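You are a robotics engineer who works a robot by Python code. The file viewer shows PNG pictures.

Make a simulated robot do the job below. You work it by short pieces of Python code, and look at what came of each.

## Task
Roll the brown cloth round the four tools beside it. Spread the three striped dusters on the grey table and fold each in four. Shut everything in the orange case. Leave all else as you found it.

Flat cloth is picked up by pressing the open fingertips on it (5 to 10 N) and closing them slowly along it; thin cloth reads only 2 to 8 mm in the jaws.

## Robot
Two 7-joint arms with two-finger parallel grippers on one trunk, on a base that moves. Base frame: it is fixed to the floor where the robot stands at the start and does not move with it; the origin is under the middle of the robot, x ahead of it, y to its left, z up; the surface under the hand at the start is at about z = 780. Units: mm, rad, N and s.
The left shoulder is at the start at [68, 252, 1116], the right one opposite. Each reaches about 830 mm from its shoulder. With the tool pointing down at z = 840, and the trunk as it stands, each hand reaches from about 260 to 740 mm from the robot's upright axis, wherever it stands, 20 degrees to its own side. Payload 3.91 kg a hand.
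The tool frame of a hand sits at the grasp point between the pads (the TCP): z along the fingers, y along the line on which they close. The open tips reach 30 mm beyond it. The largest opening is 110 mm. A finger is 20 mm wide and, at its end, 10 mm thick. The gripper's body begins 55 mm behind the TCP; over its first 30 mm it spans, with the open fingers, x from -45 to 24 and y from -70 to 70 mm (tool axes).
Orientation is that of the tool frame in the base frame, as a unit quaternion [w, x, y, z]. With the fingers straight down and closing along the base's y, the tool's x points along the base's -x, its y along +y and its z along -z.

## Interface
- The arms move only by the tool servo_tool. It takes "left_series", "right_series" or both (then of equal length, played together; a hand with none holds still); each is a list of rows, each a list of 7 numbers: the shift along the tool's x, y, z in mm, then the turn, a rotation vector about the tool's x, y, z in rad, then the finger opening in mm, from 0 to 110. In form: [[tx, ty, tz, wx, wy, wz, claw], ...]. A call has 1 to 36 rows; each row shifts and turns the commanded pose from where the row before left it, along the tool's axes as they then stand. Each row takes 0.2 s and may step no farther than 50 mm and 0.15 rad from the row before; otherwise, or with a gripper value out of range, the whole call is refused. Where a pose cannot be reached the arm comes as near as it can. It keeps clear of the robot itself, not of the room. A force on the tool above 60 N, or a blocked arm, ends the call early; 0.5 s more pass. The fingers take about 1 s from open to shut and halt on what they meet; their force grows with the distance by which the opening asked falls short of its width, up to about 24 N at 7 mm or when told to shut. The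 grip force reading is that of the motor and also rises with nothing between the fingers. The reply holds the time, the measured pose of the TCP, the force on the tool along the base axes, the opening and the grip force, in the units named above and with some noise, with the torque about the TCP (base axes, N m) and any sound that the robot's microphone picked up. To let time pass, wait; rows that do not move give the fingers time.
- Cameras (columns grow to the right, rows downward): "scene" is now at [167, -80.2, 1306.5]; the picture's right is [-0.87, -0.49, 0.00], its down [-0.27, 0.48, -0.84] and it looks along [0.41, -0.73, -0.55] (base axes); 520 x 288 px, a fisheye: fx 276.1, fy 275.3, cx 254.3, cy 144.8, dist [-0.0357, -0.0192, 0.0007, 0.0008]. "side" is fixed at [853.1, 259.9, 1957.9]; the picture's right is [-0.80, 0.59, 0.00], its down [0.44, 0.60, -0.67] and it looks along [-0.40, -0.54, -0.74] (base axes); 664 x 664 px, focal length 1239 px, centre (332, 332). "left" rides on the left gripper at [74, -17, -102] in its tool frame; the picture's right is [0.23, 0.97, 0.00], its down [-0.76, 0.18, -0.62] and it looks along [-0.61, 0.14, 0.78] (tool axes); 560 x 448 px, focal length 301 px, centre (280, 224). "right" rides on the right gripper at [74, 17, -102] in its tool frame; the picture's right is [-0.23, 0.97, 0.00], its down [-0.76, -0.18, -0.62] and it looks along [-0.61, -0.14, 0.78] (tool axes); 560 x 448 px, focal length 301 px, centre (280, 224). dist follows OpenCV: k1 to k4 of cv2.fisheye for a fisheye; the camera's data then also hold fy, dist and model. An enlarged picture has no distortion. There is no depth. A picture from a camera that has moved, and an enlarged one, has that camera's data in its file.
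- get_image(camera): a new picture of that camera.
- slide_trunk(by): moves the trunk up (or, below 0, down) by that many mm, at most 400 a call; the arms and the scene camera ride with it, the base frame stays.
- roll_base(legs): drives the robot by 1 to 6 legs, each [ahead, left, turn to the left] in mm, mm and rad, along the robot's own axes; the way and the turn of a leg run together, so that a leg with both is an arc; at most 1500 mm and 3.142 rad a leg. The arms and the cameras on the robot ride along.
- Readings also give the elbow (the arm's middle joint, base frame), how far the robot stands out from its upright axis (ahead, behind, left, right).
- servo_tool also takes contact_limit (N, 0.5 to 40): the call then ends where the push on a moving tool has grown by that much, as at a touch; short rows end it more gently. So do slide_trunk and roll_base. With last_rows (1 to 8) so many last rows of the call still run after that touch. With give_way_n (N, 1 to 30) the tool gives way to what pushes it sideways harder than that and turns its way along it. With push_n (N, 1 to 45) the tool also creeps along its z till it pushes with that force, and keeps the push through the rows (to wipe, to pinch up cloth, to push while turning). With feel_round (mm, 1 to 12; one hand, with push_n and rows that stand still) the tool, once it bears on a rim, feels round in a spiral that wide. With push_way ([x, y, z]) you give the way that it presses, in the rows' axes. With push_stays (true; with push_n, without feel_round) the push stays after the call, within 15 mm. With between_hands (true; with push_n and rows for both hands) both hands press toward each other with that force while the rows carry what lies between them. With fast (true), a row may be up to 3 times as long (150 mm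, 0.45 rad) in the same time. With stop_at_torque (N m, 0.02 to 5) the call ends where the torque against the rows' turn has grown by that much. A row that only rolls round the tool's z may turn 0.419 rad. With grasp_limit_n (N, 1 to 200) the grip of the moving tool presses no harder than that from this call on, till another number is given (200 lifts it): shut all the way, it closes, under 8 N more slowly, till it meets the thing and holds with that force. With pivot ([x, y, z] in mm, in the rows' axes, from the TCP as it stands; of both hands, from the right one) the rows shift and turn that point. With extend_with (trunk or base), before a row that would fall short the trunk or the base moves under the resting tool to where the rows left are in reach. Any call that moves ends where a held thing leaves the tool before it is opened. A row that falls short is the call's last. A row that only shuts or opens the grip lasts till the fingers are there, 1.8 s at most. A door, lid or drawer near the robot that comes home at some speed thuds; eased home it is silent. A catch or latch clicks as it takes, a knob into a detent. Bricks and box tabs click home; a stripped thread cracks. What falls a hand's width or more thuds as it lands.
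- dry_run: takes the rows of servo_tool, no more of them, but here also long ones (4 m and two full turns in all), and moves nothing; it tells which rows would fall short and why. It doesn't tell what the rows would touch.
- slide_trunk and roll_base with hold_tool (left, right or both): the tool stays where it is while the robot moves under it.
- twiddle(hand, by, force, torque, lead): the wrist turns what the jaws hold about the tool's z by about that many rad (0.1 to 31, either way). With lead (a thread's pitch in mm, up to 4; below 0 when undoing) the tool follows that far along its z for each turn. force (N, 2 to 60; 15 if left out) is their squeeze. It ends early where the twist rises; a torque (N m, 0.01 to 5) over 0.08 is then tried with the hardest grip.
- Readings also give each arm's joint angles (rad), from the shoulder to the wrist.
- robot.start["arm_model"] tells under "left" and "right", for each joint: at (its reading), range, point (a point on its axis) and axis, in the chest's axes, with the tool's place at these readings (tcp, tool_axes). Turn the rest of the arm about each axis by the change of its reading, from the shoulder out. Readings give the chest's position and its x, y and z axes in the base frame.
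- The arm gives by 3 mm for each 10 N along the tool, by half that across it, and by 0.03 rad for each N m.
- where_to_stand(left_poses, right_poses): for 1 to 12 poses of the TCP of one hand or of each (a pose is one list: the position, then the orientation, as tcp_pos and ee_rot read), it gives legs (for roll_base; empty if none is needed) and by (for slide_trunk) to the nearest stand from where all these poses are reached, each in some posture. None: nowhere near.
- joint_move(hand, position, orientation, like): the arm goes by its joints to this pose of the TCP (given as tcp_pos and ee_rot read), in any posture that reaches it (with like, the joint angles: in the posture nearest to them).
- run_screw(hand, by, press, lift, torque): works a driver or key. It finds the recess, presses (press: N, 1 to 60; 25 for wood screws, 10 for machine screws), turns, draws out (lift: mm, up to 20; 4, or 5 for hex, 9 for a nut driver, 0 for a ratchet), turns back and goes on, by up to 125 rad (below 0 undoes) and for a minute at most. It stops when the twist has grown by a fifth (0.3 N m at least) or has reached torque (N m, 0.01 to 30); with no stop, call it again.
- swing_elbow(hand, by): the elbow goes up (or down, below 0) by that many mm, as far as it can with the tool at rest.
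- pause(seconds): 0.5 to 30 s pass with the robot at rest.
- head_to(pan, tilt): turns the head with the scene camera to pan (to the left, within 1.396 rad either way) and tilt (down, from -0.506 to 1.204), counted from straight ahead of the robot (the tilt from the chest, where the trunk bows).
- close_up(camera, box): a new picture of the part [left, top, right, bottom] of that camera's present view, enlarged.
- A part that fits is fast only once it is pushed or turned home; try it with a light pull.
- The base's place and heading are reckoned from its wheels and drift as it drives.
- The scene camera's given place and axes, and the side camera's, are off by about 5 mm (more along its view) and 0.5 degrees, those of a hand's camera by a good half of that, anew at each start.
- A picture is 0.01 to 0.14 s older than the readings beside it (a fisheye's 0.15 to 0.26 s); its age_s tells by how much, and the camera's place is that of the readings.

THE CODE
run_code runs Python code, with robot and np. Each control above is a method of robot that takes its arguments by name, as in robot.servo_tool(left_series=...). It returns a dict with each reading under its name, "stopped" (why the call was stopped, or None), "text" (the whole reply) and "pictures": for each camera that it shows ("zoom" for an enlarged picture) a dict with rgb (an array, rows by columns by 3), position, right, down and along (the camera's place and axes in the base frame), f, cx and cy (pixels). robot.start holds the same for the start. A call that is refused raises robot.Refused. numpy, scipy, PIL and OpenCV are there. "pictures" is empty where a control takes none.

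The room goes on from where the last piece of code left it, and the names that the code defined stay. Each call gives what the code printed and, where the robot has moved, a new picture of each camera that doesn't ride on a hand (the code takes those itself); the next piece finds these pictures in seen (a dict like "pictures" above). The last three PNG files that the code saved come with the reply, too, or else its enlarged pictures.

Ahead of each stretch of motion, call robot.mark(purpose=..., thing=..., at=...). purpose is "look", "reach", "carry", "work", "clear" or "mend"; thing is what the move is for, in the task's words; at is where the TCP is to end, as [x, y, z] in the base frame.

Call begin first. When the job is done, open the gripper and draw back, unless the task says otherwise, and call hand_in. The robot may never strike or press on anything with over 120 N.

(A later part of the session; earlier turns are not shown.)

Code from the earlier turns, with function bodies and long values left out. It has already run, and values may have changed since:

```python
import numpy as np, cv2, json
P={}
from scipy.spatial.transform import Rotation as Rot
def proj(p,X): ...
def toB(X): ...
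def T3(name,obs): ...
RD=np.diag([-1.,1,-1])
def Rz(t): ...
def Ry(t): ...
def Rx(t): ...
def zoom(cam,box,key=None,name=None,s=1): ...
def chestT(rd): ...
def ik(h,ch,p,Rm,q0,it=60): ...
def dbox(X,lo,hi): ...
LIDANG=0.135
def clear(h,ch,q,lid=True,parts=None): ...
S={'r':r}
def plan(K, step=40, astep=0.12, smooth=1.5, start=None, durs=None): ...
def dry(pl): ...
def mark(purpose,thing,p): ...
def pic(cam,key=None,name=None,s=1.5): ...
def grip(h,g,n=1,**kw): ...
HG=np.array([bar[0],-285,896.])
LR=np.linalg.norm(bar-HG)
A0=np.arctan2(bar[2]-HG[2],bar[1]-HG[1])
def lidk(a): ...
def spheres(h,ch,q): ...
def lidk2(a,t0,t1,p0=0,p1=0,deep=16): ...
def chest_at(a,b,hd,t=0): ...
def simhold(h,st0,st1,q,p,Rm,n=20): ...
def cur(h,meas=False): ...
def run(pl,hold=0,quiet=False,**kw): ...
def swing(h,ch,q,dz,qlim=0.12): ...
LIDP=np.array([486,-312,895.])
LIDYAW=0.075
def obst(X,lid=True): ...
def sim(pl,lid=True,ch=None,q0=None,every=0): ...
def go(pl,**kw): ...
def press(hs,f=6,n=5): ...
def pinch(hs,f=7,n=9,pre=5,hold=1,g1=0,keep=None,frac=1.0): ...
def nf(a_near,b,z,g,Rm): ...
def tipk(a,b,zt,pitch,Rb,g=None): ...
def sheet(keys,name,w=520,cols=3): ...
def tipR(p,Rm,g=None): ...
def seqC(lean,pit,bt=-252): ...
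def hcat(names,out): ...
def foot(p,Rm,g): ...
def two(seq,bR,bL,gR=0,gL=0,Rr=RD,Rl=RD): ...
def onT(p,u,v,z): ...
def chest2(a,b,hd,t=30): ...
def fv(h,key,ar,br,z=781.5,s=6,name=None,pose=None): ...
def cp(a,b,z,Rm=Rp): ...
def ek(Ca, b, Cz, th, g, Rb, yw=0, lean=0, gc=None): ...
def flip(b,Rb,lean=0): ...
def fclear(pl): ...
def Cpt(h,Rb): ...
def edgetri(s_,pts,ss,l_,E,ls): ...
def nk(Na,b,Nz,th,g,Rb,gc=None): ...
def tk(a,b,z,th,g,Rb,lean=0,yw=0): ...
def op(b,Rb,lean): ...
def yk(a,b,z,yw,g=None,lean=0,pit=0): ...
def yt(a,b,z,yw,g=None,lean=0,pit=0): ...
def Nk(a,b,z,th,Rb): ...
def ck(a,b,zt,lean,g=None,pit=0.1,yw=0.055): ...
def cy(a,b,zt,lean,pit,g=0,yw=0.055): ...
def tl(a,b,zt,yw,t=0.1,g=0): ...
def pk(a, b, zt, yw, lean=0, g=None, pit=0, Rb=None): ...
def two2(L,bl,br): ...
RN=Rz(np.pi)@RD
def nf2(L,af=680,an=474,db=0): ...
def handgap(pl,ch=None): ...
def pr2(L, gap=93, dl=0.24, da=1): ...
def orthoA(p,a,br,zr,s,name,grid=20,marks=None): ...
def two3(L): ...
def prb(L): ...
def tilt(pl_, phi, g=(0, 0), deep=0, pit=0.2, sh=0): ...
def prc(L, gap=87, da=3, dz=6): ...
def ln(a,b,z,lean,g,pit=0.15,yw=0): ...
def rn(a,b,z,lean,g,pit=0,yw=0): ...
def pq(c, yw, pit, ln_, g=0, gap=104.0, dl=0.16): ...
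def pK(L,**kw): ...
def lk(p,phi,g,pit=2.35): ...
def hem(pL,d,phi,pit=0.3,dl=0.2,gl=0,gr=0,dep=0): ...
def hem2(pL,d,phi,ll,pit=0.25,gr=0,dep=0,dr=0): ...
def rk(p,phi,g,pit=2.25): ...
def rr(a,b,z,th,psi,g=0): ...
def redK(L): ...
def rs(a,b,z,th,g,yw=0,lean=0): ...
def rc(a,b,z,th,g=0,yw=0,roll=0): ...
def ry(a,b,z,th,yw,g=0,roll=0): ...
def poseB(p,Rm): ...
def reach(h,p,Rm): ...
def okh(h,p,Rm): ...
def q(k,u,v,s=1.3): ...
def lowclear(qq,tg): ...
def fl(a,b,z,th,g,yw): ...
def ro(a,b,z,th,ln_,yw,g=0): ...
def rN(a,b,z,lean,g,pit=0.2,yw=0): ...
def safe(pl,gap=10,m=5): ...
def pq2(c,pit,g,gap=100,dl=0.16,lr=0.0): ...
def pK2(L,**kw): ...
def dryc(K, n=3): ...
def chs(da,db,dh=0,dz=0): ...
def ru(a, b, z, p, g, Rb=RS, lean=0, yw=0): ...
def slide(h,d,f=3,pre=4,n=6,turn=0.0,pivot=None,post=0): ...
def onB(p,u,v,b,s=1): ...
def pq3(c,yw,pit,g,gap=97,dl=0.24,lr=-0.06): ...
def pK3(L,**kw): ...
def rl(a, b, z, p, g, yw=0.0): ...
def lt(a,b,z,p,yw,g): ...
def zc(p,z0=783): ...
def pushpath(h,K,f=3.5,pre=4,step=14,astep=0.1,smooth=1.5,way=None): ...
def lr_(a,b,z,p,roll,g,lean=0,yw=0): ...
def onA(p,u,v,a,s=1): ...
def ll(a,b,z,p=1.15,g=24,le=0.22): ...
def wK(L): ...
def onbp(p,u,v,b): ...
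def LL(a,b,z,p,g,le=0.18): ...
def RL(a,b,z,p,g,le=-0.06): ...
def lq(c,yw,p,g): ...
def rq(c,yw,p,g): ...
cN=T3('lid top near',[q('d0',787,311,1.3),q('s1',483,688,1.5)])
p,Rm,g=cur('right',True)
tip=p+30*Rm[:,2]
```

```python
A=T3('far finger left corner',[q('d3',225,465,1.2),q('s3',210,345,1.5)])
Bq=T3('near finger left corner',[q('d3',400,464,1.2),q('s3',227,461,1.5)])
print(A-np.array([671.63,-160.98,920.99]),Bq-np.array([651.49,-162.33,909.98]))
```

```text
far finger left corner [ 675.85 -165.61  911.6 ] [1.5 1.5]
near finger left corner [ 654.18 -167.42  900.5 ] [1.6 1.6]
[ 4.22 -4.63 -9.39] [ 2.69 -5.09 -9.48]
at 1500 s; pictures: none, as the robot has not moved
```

```python
CY=0.065; HG2=np.array([659.5,-297.5,896.]); LR2=260.; A2=1.71
def lidK(ang,pit,Rb,g=8,deep=16,t0=0.12,t1=0.6,da=0,HGx=None,LRx=None):
    H=HG2 if HGx is None else HGx; L_=LR2 if LRx is None else LRx
    t=t0+(A2-ang)/A2*(t1-t0); Rm=Rz(CY)@Rx(-t)@Ry(-pit)@Rb
    bar=H+Rz(CY)@np.array([da,L_*np.cos(ang),L_*np.sin(ang)])
    return bar-deep*Rm[:,2],Rm,g
print(lidK(A2,.5,RD,deep=0)[0],lidK(0,.5,RD,deep=0)[0])
def lidclear2(h,ch,qq,ang):
    X,rad,nm=spheres(h,ch,qq);Y=((X-HG2)@Rz(CY))@Rx(ang-np.pi/2)
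    v=dbox(Y,[-182,-4,0],[180,4,232])-rad;i=v.argmin();return round(v[i]),nm[i]
ch=chestT(S['r'])
for nmR,Rb,roll in (('RD',RD,None),('RN',RN,None)):
  for pit in (0.4,0.55,0.7):
    G=lidK(A2,pit,Rb,40,da=-10)
    mid=Rot.from_matrix([rs(0,0,0,.6,0)[1],G[1]]).mean().as_matrix()
    K={'right':[rs(635,-150,1040,.55,30,0.07,0.05),(np.array([600,-170,1175.]),mid,36),(G[0]-70*G[1][:,2]+[0,45,0],G[1],40),(G[0]-45*G[1][:,2],G[1],40),G]}
    pl=plan(K,step=[34,34,30,24,14],astep=0.13,smooth=1.5)
    print(nmR,pit,len(pl['right'])); sim(pl)
    qq=np.array(S['r']['right_joint angles'])
    for p_,R_,g_ in pl['right']: qq,ok=ik('right',ch,p_,R_,qq)
    out=[]
    for ang in np.linspace(A2,0,14):
        p_,R_,_=lidK(ang,pit,Rb,da=-10); qq,ok=ik('right',ch,p_,R_,qq); out.append((ok,lidclear2('right',ch,qq,ang)[0],clear('right',ch,qq,False)[0]))
    print('   arc',all(o[0] for o in out),min(o[1] for o in out),min(o[2] for o in out),np.round(qq,2))
```

```text
[ 661.84 -333.5  1153.48] [642.61 -38.05 896.  ]
RD 0.4 24
 sim right worst (45, 'lid', 'cam', 0) arm (46, 'lid', 'fore', 0) ok True q [2.14, 0.46, -0.9, 0.79, 0.99, -1.72, -0.08]
   arc True 67 78 [ 1.74  0.05 -1.39  1.21  0.54 -1.76  0.67]
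RD 0.55 24
 sim right worst (45, 'lid', 'cam', 0) arm (46, 'lid', 'fore', 0) ok True q [2.03, 0.56, -0.83, 1.03, 0.99, -1.64, -0.0]
   arc True 57 69 [ 1.69  0.13 -1.39  1.37  0.42 -1.7   0.7 ]
RD 0.7 24
 sim right worst (44, 'lid', 'body', 23) arm (46, 'lid', 'fore', 0) ok True q [1.93, 0.64, -0.77, 1.21, 0.98, -1.53, 0.05]
   arc True 45 51 [ 1.64  0.2  -1.38  1.49  0.29 -1.63  0.71]
RN 0.4 25
 sim right worst (45, 'lid', 'cam', 0) arm (46, 'lid', 'fore', 0) ok False q [2.48, 0.63, -1.81, 0.97, 1.67, -1.39, -2.97]
   arc False 68 75 [ 2.14 -0.   -2.03  1.21  1.16 -1.43 -2.19]
RN 0.55 25
 sim right worst (45, 'lid', 'cam', 0) arm (46, 'lid', 'fore', 0) ok False q [2.43, 0.69, -1.7, 1.1, 1.57, -1.28, -2.97]
   arc False 59 67 [ 2.16  0.05 -2.08  1.37  1.02 -1.36 -2.06]
RN 0.7 25
 sim right worst (43, 'lid', 'body', 24) arm (46, 'lid', 'fore', 0) ok True q [2.27, 0.77, -1.42, 1.21, 1.38, -1.25, -2.97]
   arc True 50 57 [ 2.    0.17 -1.88  1.49  0.67 -1.45 -2.08]
at 1500 s; pictures: none, as the robot has not moved
```

```python
PIT=0.52
G=lidK(A2,PIT,RD,40,da=-8)
mid=Rot.from_matrix([rs(0,0,0,.6,0)[1],G[1]]).mean().as_matrix()
K={'right':[rs(635,-150,1040,.55,30,0.0,0.05),(np.array([605,-170,1180.]),mid,36),(G[0]-66*G[1][:,2]+[0,45,0],G[1],40),(G[0]-48*G[1][:,2],G[1],40)]}
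pl=plan(K,step=[34,34,30,20],astep=0.13,smooth=1.8)
if safe(pl,m=20):
    mark('reach','lid of the orange case',K['right'][-1][0])
    run(pl,hold=2)
    pic('right','r0','r0.png')
    zoom('side',[0,100,300,330],'d0','d0.png',1.3)
```

```text
sim right worst (45, 'lid', 'cam', 0) arm (46, 'lid', 'fore', 0) ok True q [2.11, 0.56, -0.82, 1.03, 1.0, -1.76, 0.0]
dry 20 rows: every row is in reach
SAFE
t 1504.7 stopped: None | base [  4.58 138.34] -0.181 chest z 1149.5
  right p [ 620.99 -329.57 1208.2 ] z [0.5, -0.08, -0.86] x [-0.86, -0.11, -0.49] F [-0.49  0.45 -0.3 ] op 38.0 gf 0.1 el [ 282.11 -329.29 1183.  ] q [2.11, 0.55, -0.81, 1.03, 0.99, -1.76, 0.0]
   * left_mean force [-0.5, 0.62, -0.22]
   * right_mean force [-0.43, 0.36, -0.34]
   * right joints allow a turn about the tool's z of [3.84, -2.967]
   * stops so far 1
at 1505 s; pictures: scene, side, r0.png, d0.png
```

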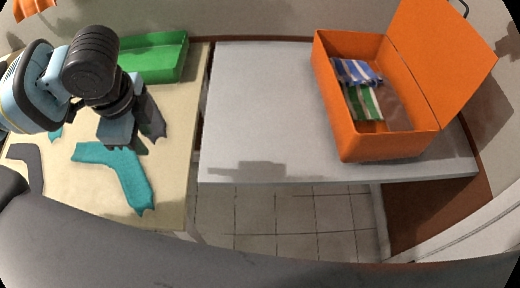

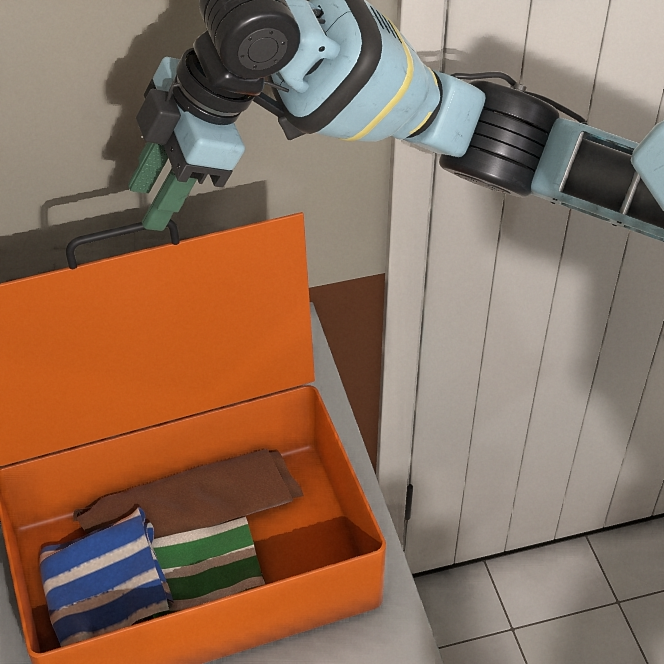

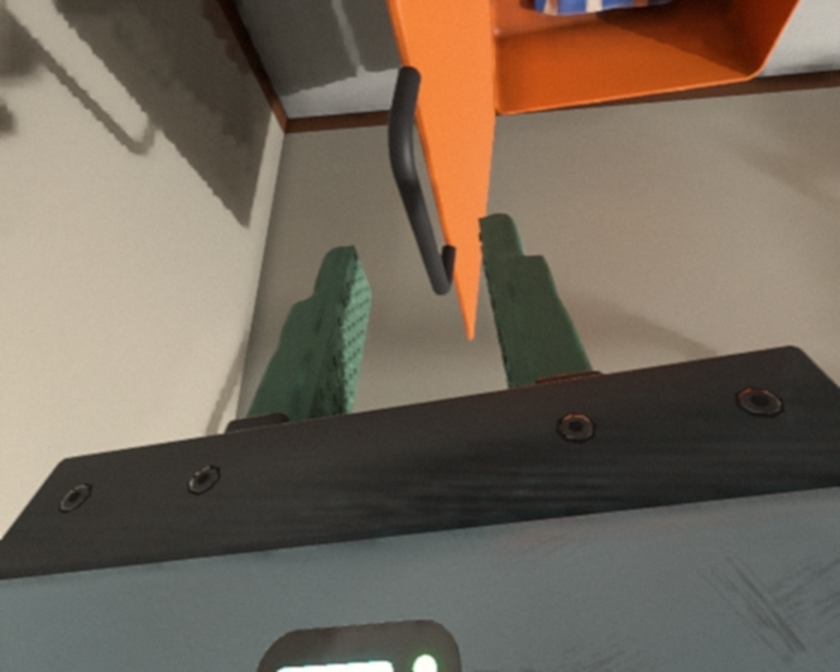

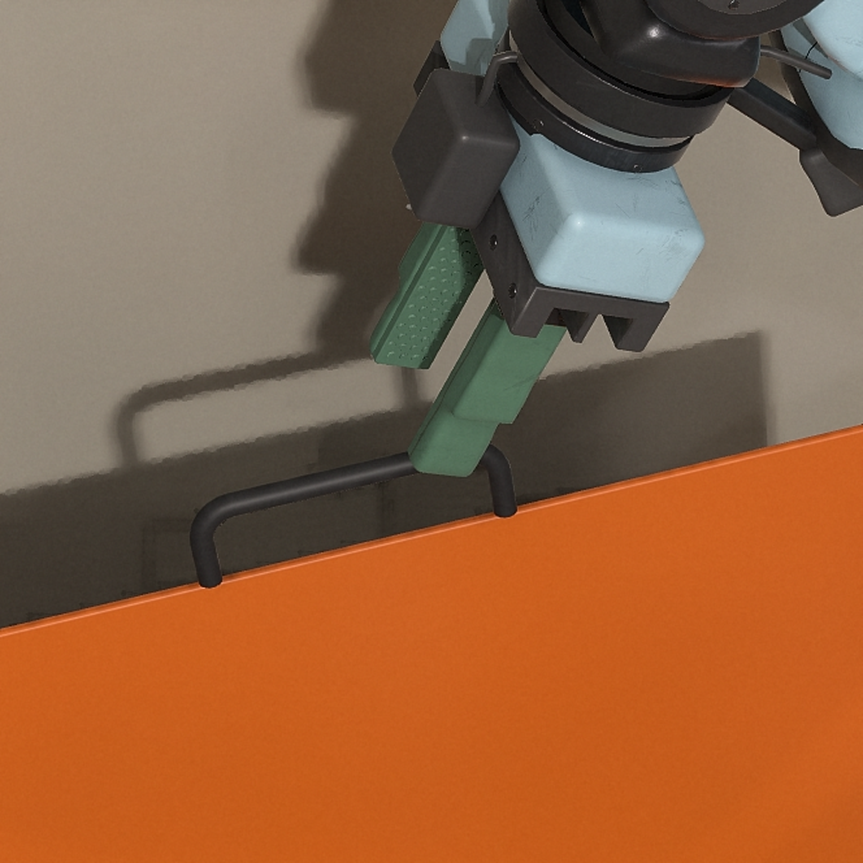

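```python
p,Rm,g=cur('right',True); tip=p+30*Rm[:,2]
X=tip-g/2*Rm[:,1]+10*Rm[:,0]; X2=tip+g/2*Rm[:,1]+10*Rm[:,0]
for XX in (X,X2): print(XX,np.round(np.array(proj(P['d0'],toB(XX)))*1.3),np.round(np.array(proj(P['r0'],toB(XX)))*1.5))
tF=T3('own tip',[q('d0',427,368,1.3),q('r0',353,247,1.5)]); off=tF-X; print('off',off)
fN=T3('foot near',[q('d0',505,512,1.3),q('r0',408,74,1.5)])-off
fF=T3('foot far',[q('d0',210,581,1.3),q('r0',449,250,1.5)])-off
bN=T3('bend near',[q('d0',492,456,1.3),q('r0',401,150,1.5)])-off
bF=T3('bend far',[q('d0',208,515,1.3),q('r0',443,284,1.5)])-off
print(fN,fF,bN,bF)
print('hinge far end',onT(P['r0'],496/1.5,113/1.5,895),'rim FL',onT(P['r0'],760/1.5,75/1.5,893))
for aa in (620,640,654,680,700):
    Xb=lidK(A2,PIT,RD,deep=0,da=aa-662)[0]; print(aa,np.round(np.array(proj(P['r0'],toB(Xb)))*1.5),np.round(np.array(proj(P['d0'],toB(Xb)))*1.3))
```

```text
[ 628.47 -351.88 1179.78] [440. 351.] [359. 253.]
[ 626.22 -314.24 1175.06] [469. 435.] [475. 229.]
own tip [ 633.79 -355.09 1172.6 ] [1.4 1.4]
off [ 5.32 -3.22 -7.18]
foot near [ 615.62 -335.14 1118.3 ] [0.5 0.5]
foot far [ 717.4 -327.4 1123.3] [2.2 2.2]
bend near [ 618.61 -336.26 1146.2 ] [1.7 1.7]
bend far [ 713.01 -331.32 1147.4 ] [0.9 0.9]
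[ 610.3  -331.93 1125.48] [ 712.08 -324.18 1130.48] [ 613.29 -333.04 1153.38] [ 707.69 -328.1  1154.58]
hinge far end [ 844.37 -289.65  895.  ] rim FL [834.63 -57.57 893.  ]
620 [404. 166.] [483. 436.]
640 [417. 204.] [424. 450.]
654 [424. 226.] [382. 460.]
680 [435. 260.] [305. 478.]
700 [442. 281.] [244. 492.]
at 1505 s; pictures: none, as the robot has not moved
```

```python
HG2=np.array([659.5,-298.,896.]); LR2=260.7; A2=1.702
G=lidK(A2,PIT,RD,26,da=-8)
pl=plan({'right':[G]},step=[14],astep=0.1,smooth=1.5)
if safe(pl,m=20):
    mark('reach','lid of the orange case',G[0])
    run(pl,hold=0,quiet=True)
    grip('right',0,n=1,grasp_limit_n=12)
    zoom('right',[180,60,380,260],'r1','r1.png',1.3)
    zoom('side',[60,150,220,310],'d0','d0.png',1.1)
```

```text
sim right worst (52, 'lid', 'body', 5) arm (76, 'lid', 'fore', 5) ok True q [2.05, 0.53, -0.83, 0.98, 0.97, -1.67, -0.02]
dry 5 rows: every row is in reach
SAFE
t 1507.5 stopped: None | base [  4.58 138.34] -0.181 chest z 1149.5
  right p [ 646.65 -330.95 1168.4 ] z [0.5, -0.07, -0.86] x [-0.86, -0.11, -0.49] F [-0.48  0.14 -0.4 ] op 7.8 gf 14.2 el [ 290.77 -320.54 1167.  ] q [2.05, 0.52, -0.82, 0.97, 0.96, -1.67, -0.02]
   * left_mean force [-0.5, 0.63, -0.21]
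   * right_mean force [-0.38, 0.33, -0.34]
   * right joints allow a turn about the tool's z of [3.665, -2.967]
   * stops so far 1
at 1508 s; pictures: scene, side, r1.png, d0.png
```

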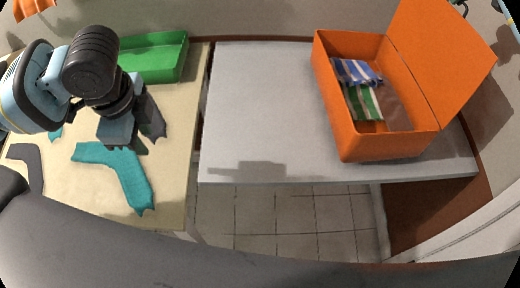

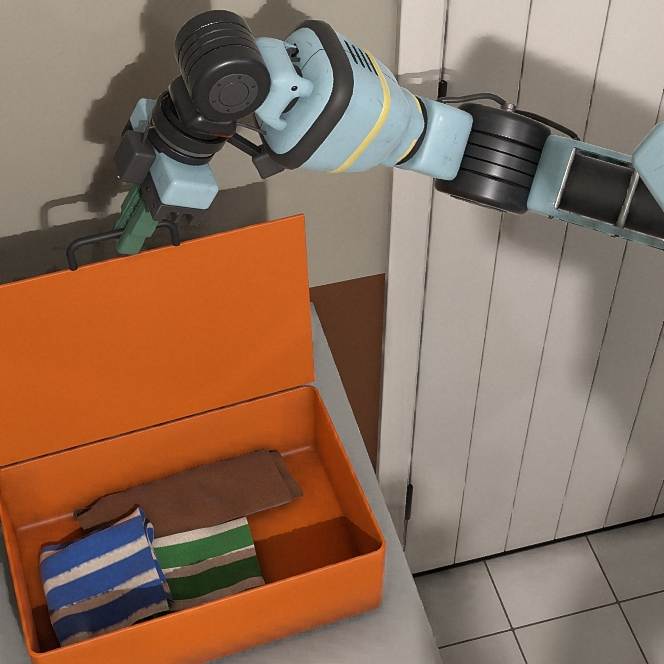

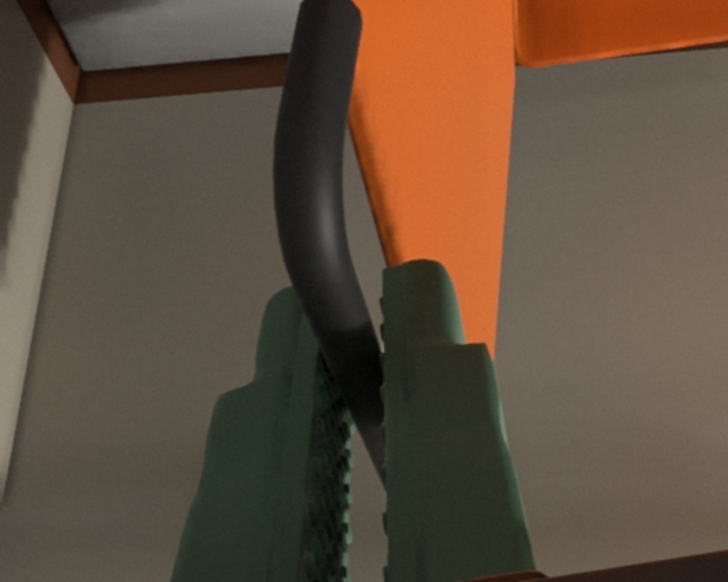

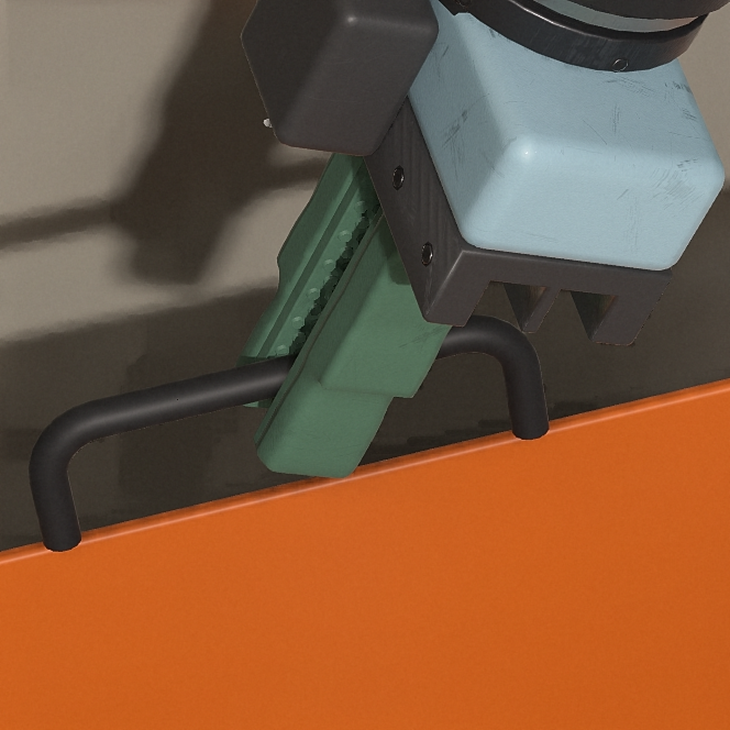

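```python
angs=np.linspace(A2,0.08,25)[1:]
K={'right':[lidK(a_,PIT,RD,0,da=-8) for a_ in angs]}
pl=plan(K,step=[10,14]+[20]*19+[16,12,9],astep=0.1,smooth=1.0)
print(len(pl['right']))
ch=chestT(S['r']);qq=np.array(S['r']['right_joint angles']);out=[]
for (p_,R_,g_) in pl['right']:
    bar=Rz(CY).T@(p_+16*R_[:,2]-HG2);ang=np.arctan2(bar[2],bar[1])
    qq,ok=ik('right',ch,p_,R_,qq); out.append((ok,lidclear2('right',ch,qq,ang)[0],clear('right',ch,qq,False)[0],np.hypot(bar[1],bar[2])))
print(all(o[0] for o in out),min(o[1] for o in out),min(o[2] for o in out),min(o[3] for o in out))
if dry(pl) and min(o[1] for o in out)>30:
    mark('work','lid of the orange case',K['right'][-1][0])
    run(pl,hold=2)
    zoom('scene',[290,20,470,180],'s1','s1.png',1.4)
    pic('right','r0','r0.png')
```

```text
27
True 57 84 260.5121015159252
dry 26 rows: every row is in reach
t 1513.3 stopped: None | base [  4.58 138.34] -0.181 chest z 1148.0
  right p [624.98 -31.97 929.  ] z [0.53, -0.44, -0.72] x [-0.84, -0.33, -0.42] F [ 1.2  -1.47 -0.4 ] op 7.8 gf 14.9 el [ 336.59 -193.07 1044.1 ] q [1.73, 0.13, -1.35, 1.37, 0.47, -1.73, 0.68]
   * left_mean force [-0.31, 0.6, -0.33]
   * right_mean force [0.74, -1.63, -0.33]
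   * right joints allow a turn about the tool's z of [2.967, -4.014]
   * stops so far 1
at 1513 s; pictures: scene, side, s1.png, r0.png
```

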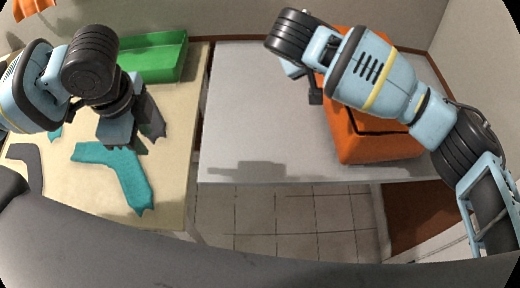

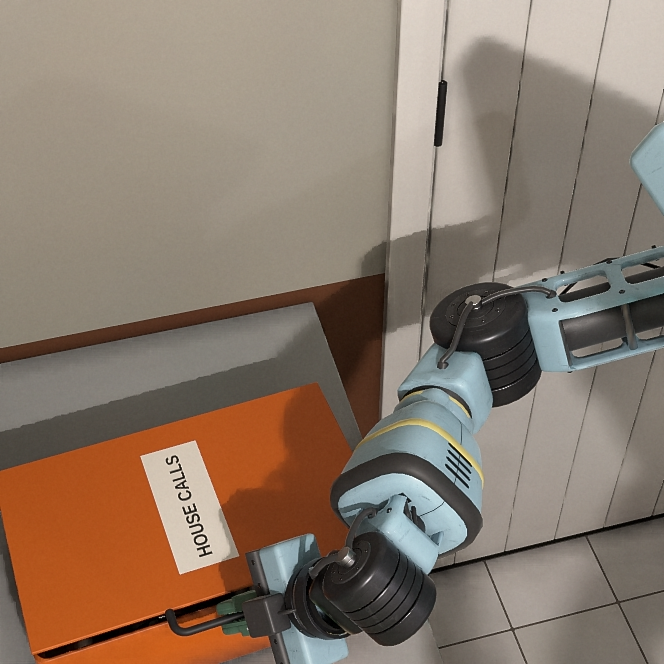

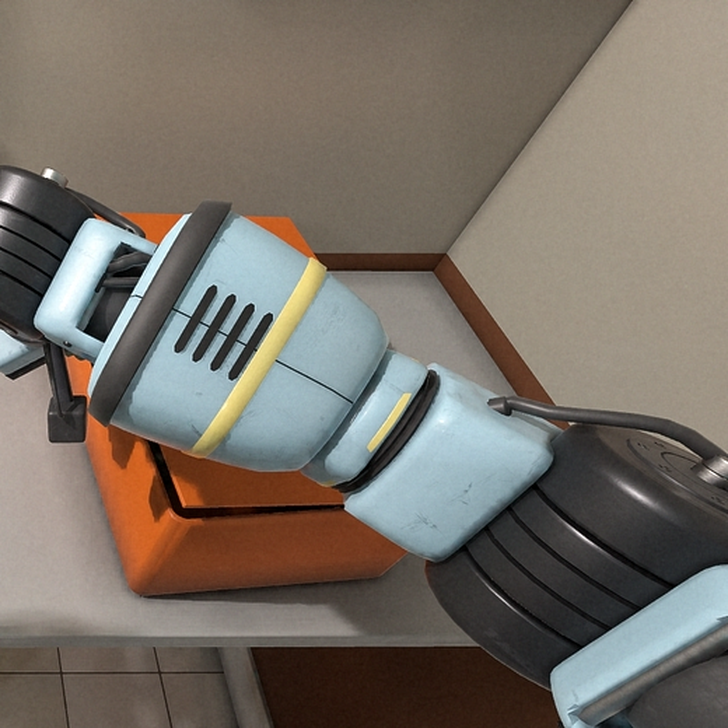

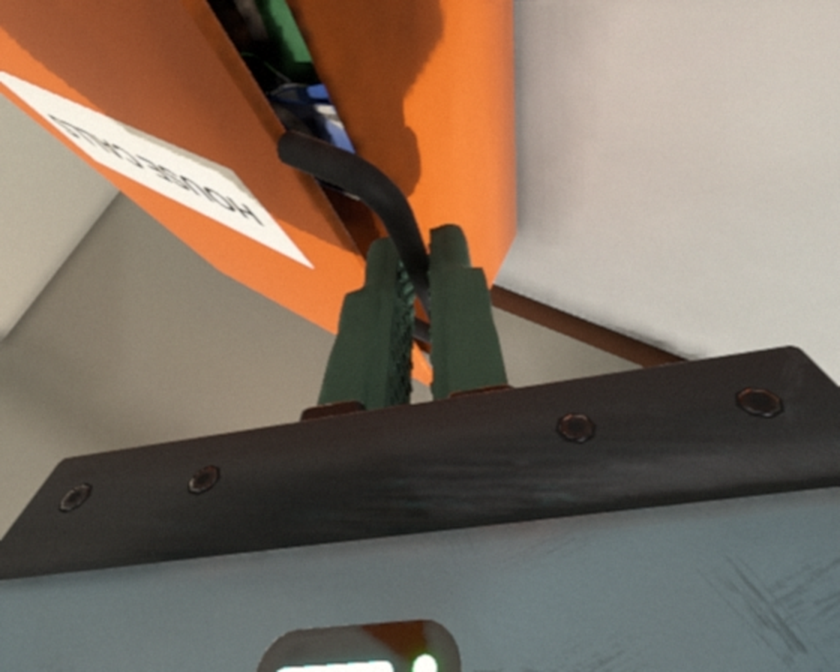

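```python
angs=[0.06,0.04,0.025,0.012,0.0,-0.01,-0.02]
K={'right':[lidK(a_,PIT,RD,0,da=-8) for a_ in angs]}
pl=plan(K,step=[5,5,4,3,2.5,2.5,2.5],astep=0.1,smooth=0.3)
if dry(pl):
    mark('work','lid of the orange case',lidK(0,PIT,RD,0,da=-8)[0])
    run(pl,contact_limit=3.5)
    print(lidK(0,PIT,RD,0,da=-8)[0])
    zoom('scene',[320,110,440,180],'s1','s1.png',1.4)
    zoom('side',[0,560,220,664],'d0','d0.png',1.3)
    pic('right','r0','r0.png')
```

```text
dry 9 rows: every row is in reach
t 1515.4 stopped: stopped in row 8 (right hand): the force on the tool changed by as much as was asked; the commanded pose now lies on the row's line, as far along as the tool got | base [  4.58 138.34] -0.181 chest z 1148.0
  right p [624.98 -30.57 909.8 ] z [0.53, -0.46, -0.72] x [-0.85, -0.33, -0.41] F [-1.25 -0.37 -0.3 ] op 7.8 gf 14.4 el [ 334.95 -187.06 1035.1 ] q [1.7, 0.11, -1.37, 1.33, 0.44, -1.72, 0.69]
   * right joints allow a turn about the tool's z of [2.967, -4.014]
   * stops so far 1
   * stopped in row 8 (right hand) the force on the tool changed by as much as was asked; the commanded pose now lies on the row's line, as far along as the tool got
[626.14 -31.06 907.46]
at 1515 s; pictures: scene, side, s1.png, d0.png, r0.png
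```

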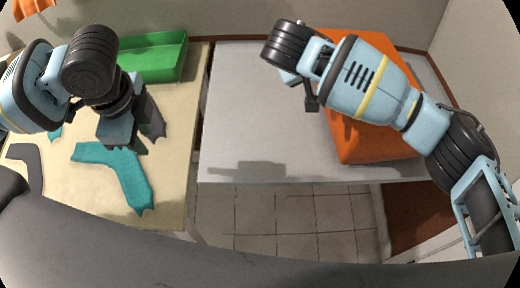

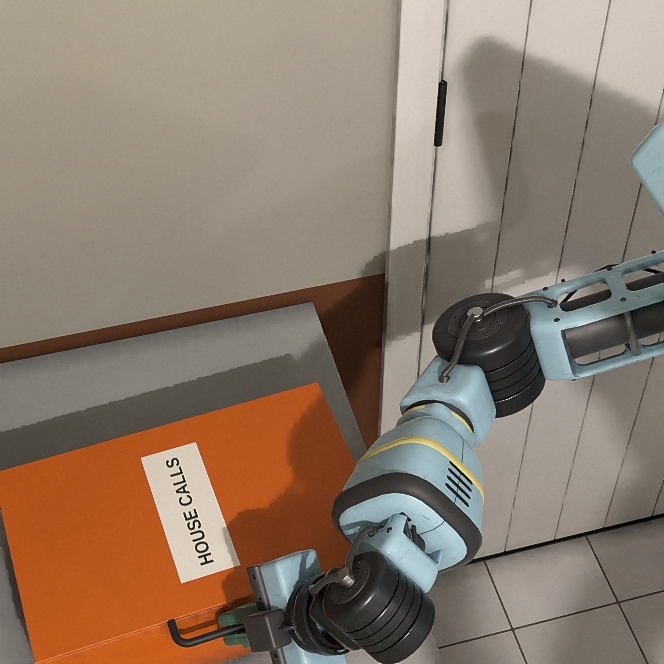

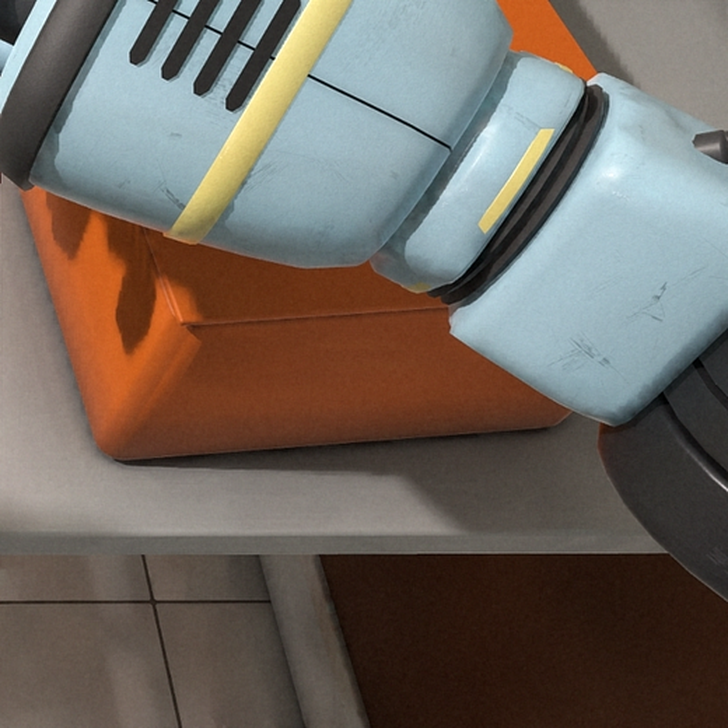

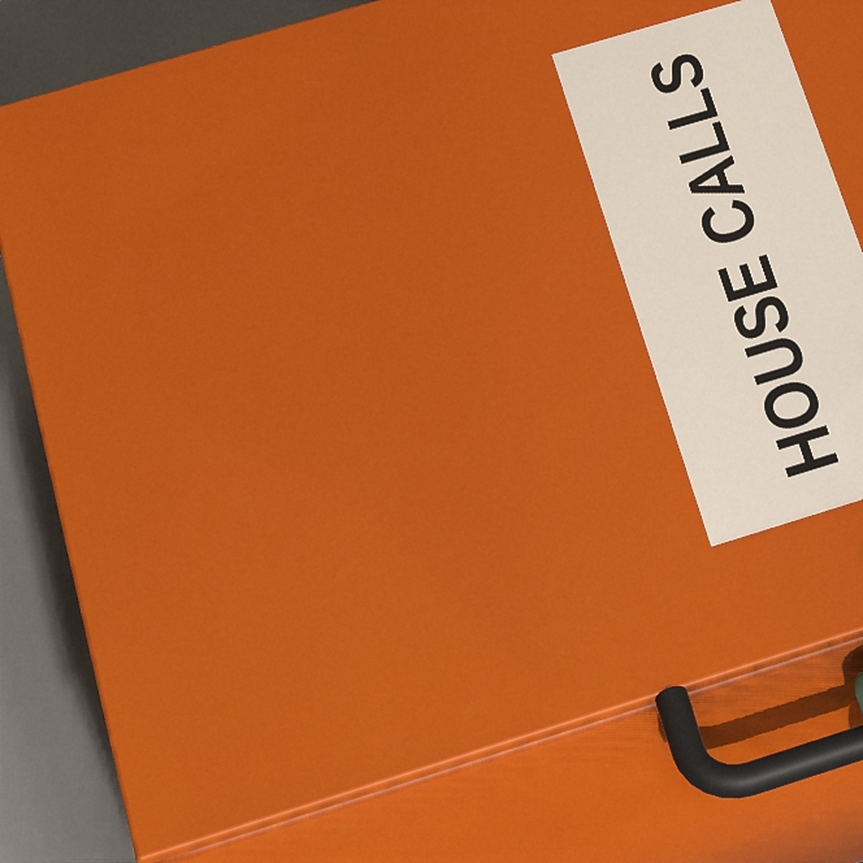

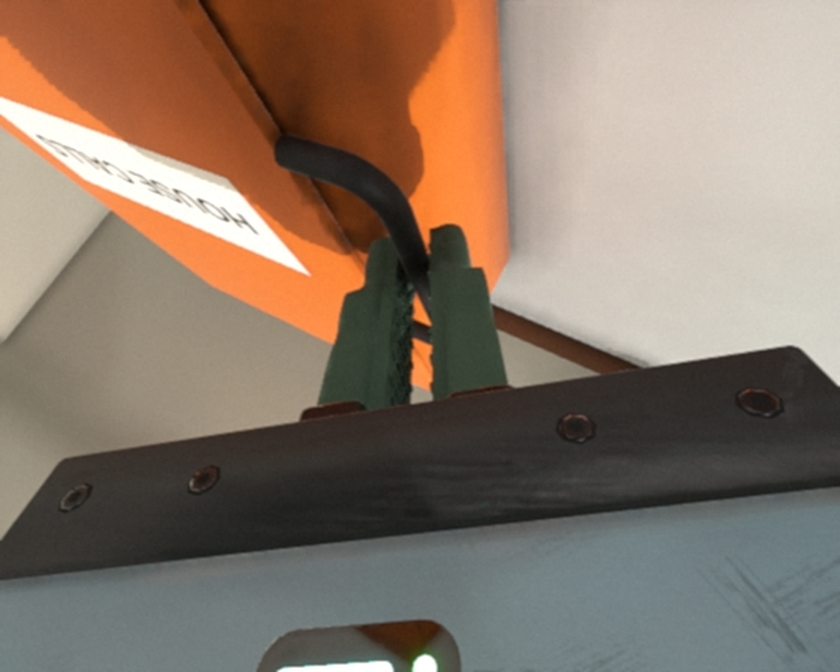

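```python
p,Rm,_=cur('right',True); y=Rm[:,1]; z=Rm[:,2]
p1=p+1.0*y
Rend=Rz(0.05)@Rx(-0.25)@Ry(-0.5)@RD
K={'right':[(p1,Rm,16),(p1,Rm,16),(p1-32*z,Rm,17),(p1-75*z+[-15,0,5],Rm,36),(np.array([490,-5,1010.]),Rend,60)]}
st={'right':(cur('right')[0],cur('right')[1],16)}
pl=plan(K,step=[3,3,12,24,26],astep=0.1,smooth=1.3,start=st,durs=[1.5,1.2,0,0,0])
a=sim(pl,lid=False)
if dry(pl) and a>15:
    mark('clear','orange case',K['right'][-1][0])
    run(pl,hold=2,grasp_limit_n=200)
    zoom('scene',[300,20,460,180],'s1','s1.png',1.5)
    zoom('side',[0,360,420,664],'d0','d0.png',1.3)
    pic('right','r0','r0.png')
```

```text
sim right worst (75, 'caseL', 'cam', 0) arm (86, 'caseL', 'fore', 0) ok True q [1.8, 0.3, -1.22, 1.97, 0.87, -1.98, 1.09]
dry 13 rows: every row is in reach
t 1518.8 stopped: None | base [  4.58 138.34] -0.181 chest z 1148.5
  right p [ 490.52   -4.95 1010.3 ] z [0.49, -0.19, -0.85] x [-0.87, -0.17, -0.46] F [-0.61  0.2  -0.3 ] op 60.0 gf 0.0 el [ 325.98 -258.07 1092.  ] q [1.86, 0.32, -1.29, 1.96, 0.93, -1.92, 1.13]
   * left_mean force [-0.4, 0.65, -0.03]
   * right_mean force [-0.63, 0.47, -0.3]
   * right joints allow a turn about the tool's z of [1.92, -4.363]
   * stops so far 1
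at 1519 s; pictures: scene, side, s1.png, d0.png, r0.png
```

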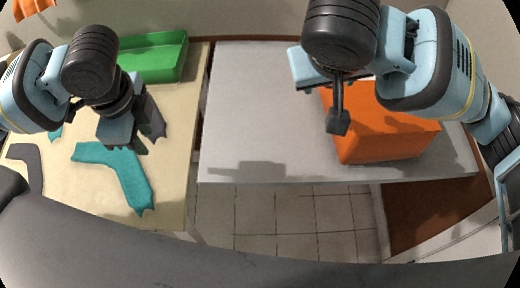

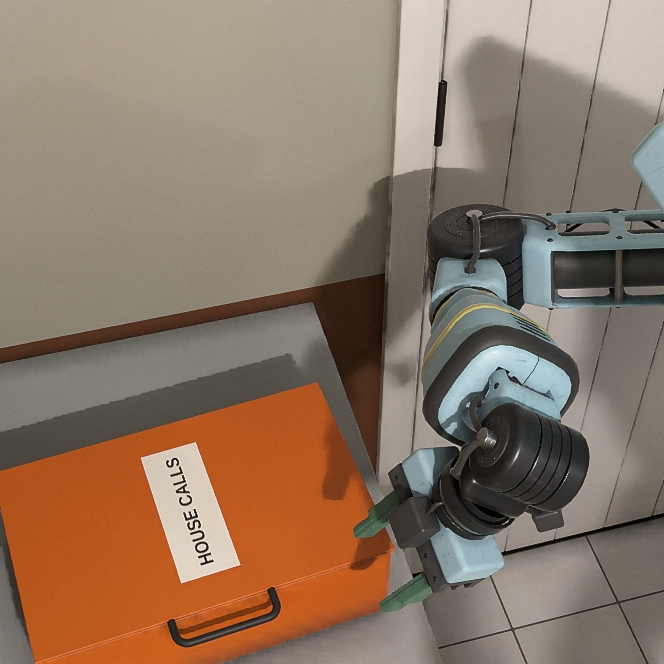

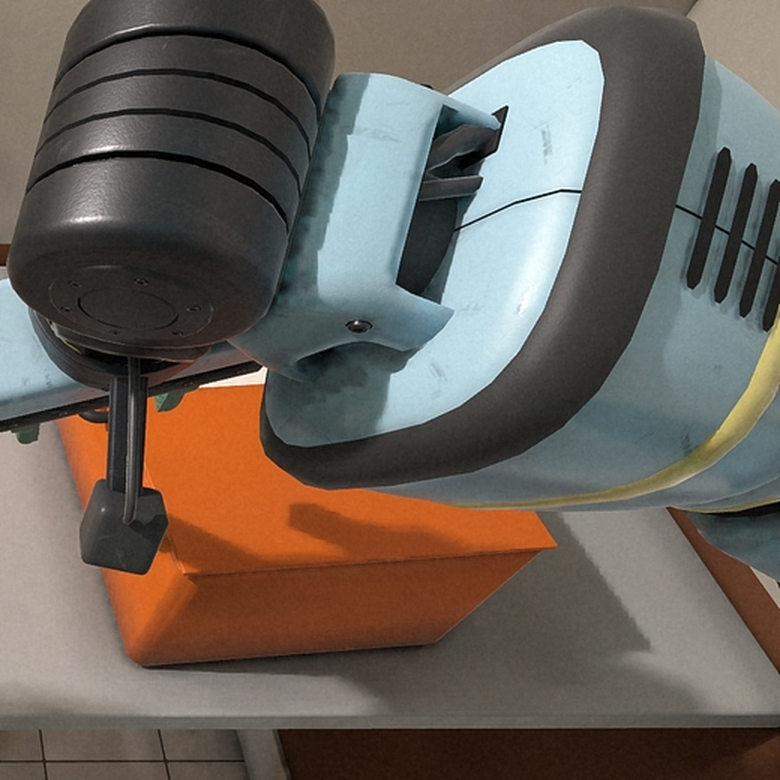

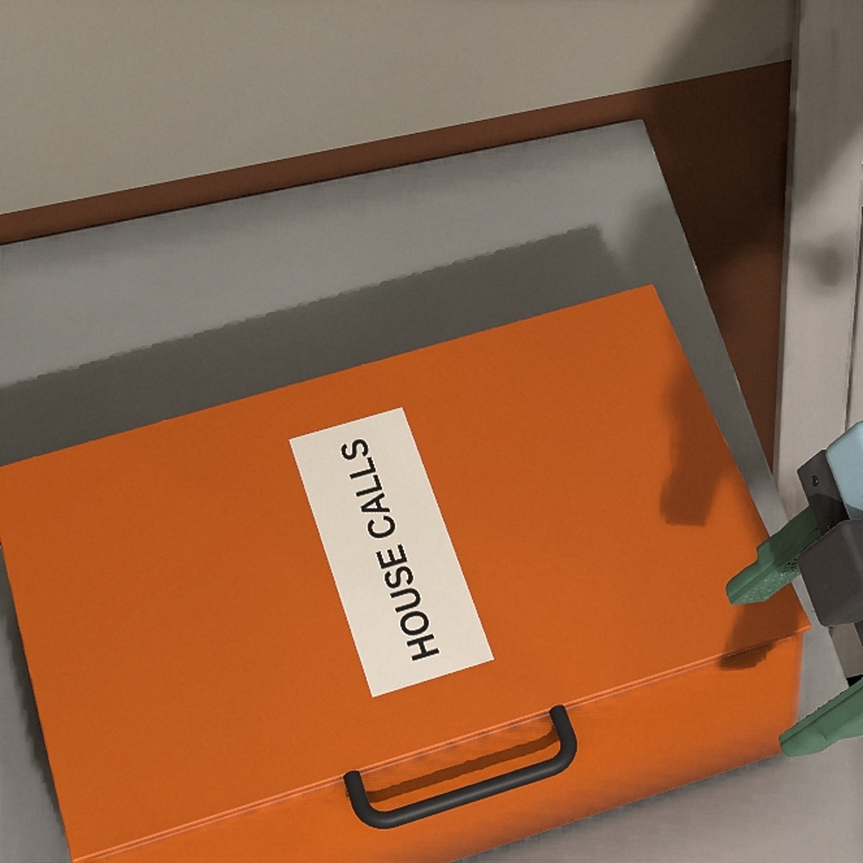

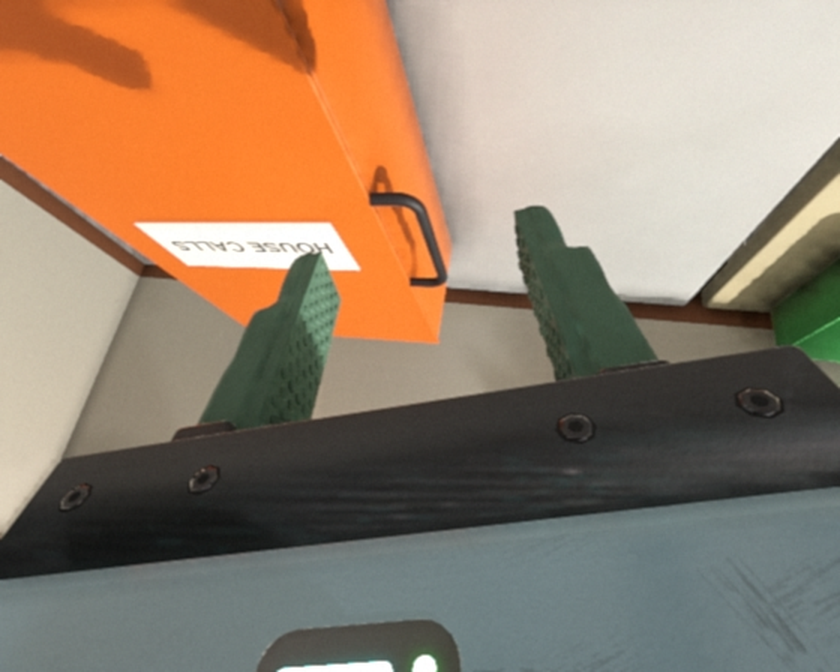

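```python
from PIL import Image
s_=robot.start['pictures']['side']; n_=robot.get_image(camera='side')['pictures']['side']
a_=np.hstack([s_['rgb'][330:664,0:450],n_['rgb'][330:664,0:450]]).astype(np.uint8)
Image.fromarray(a_).resize((1620,601)).save('cmp.png')
pic('left','l0','l0.png')
print(robot.start['pictures'].keys())
```

```text
dict_keys(['scene', 'right', 'left', 'side'])
at 1519 s; pictures: cmp.png, l0.png
```

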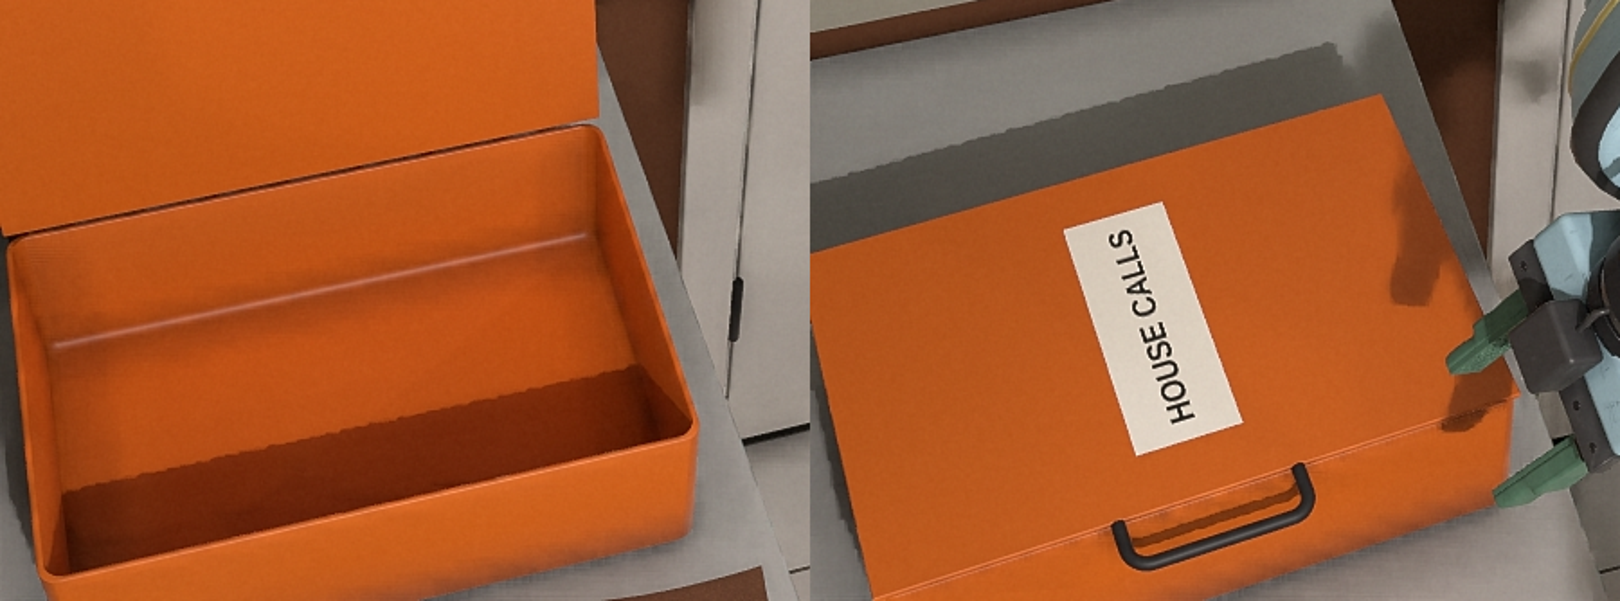

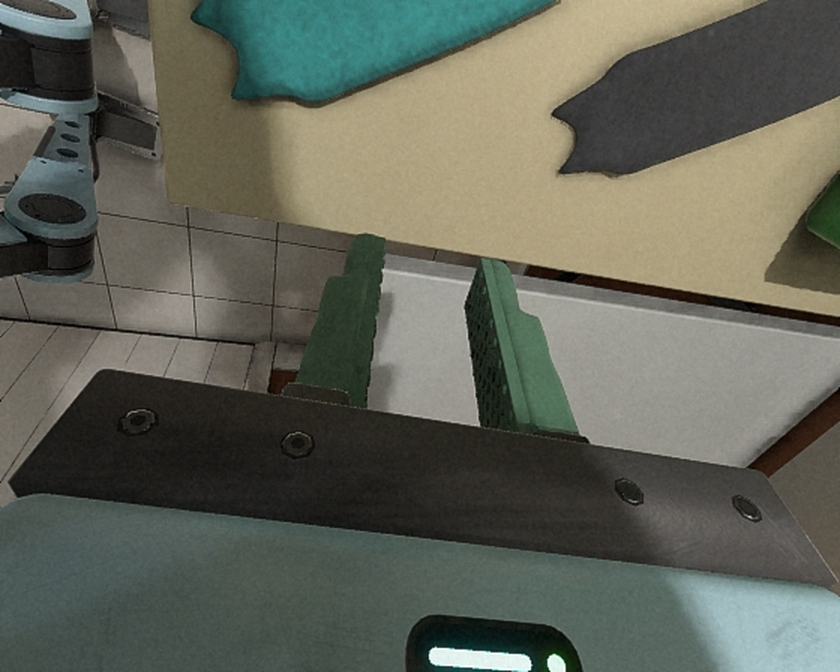

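```python
def px(u,v,second=False): return ((u-(810 if second else 0))/1.8,330+v/1.8)
for nm,a0,a1 in [('near left',(699,430),(1518,397)),('near hinge',(600,122),(1382,95)),('far left',(42,583),(873,600))]:
    X0=onT(s_,*px(*a0),886);X1=onT(n_,*px(*a1,True),890);print(nm,X0,X1,np.round(np.linalg.norm((X1-X0)[:2])))
```

```text
near left [475.87 -63.37 886.  ] [465.59 -79.84 890.  ] 19.0
near hinge [ 469.23 -288.23  886.  ] [ 481.01 -310.57  890.  ] 25.0
far left [834.99 -68.69 886.  ] [825.07 -53.74 890.  ] 18.0
at 1519 s; pictures: none, as the robot has not moved
```

Request:
hand_in()

```text
Handed in.
```

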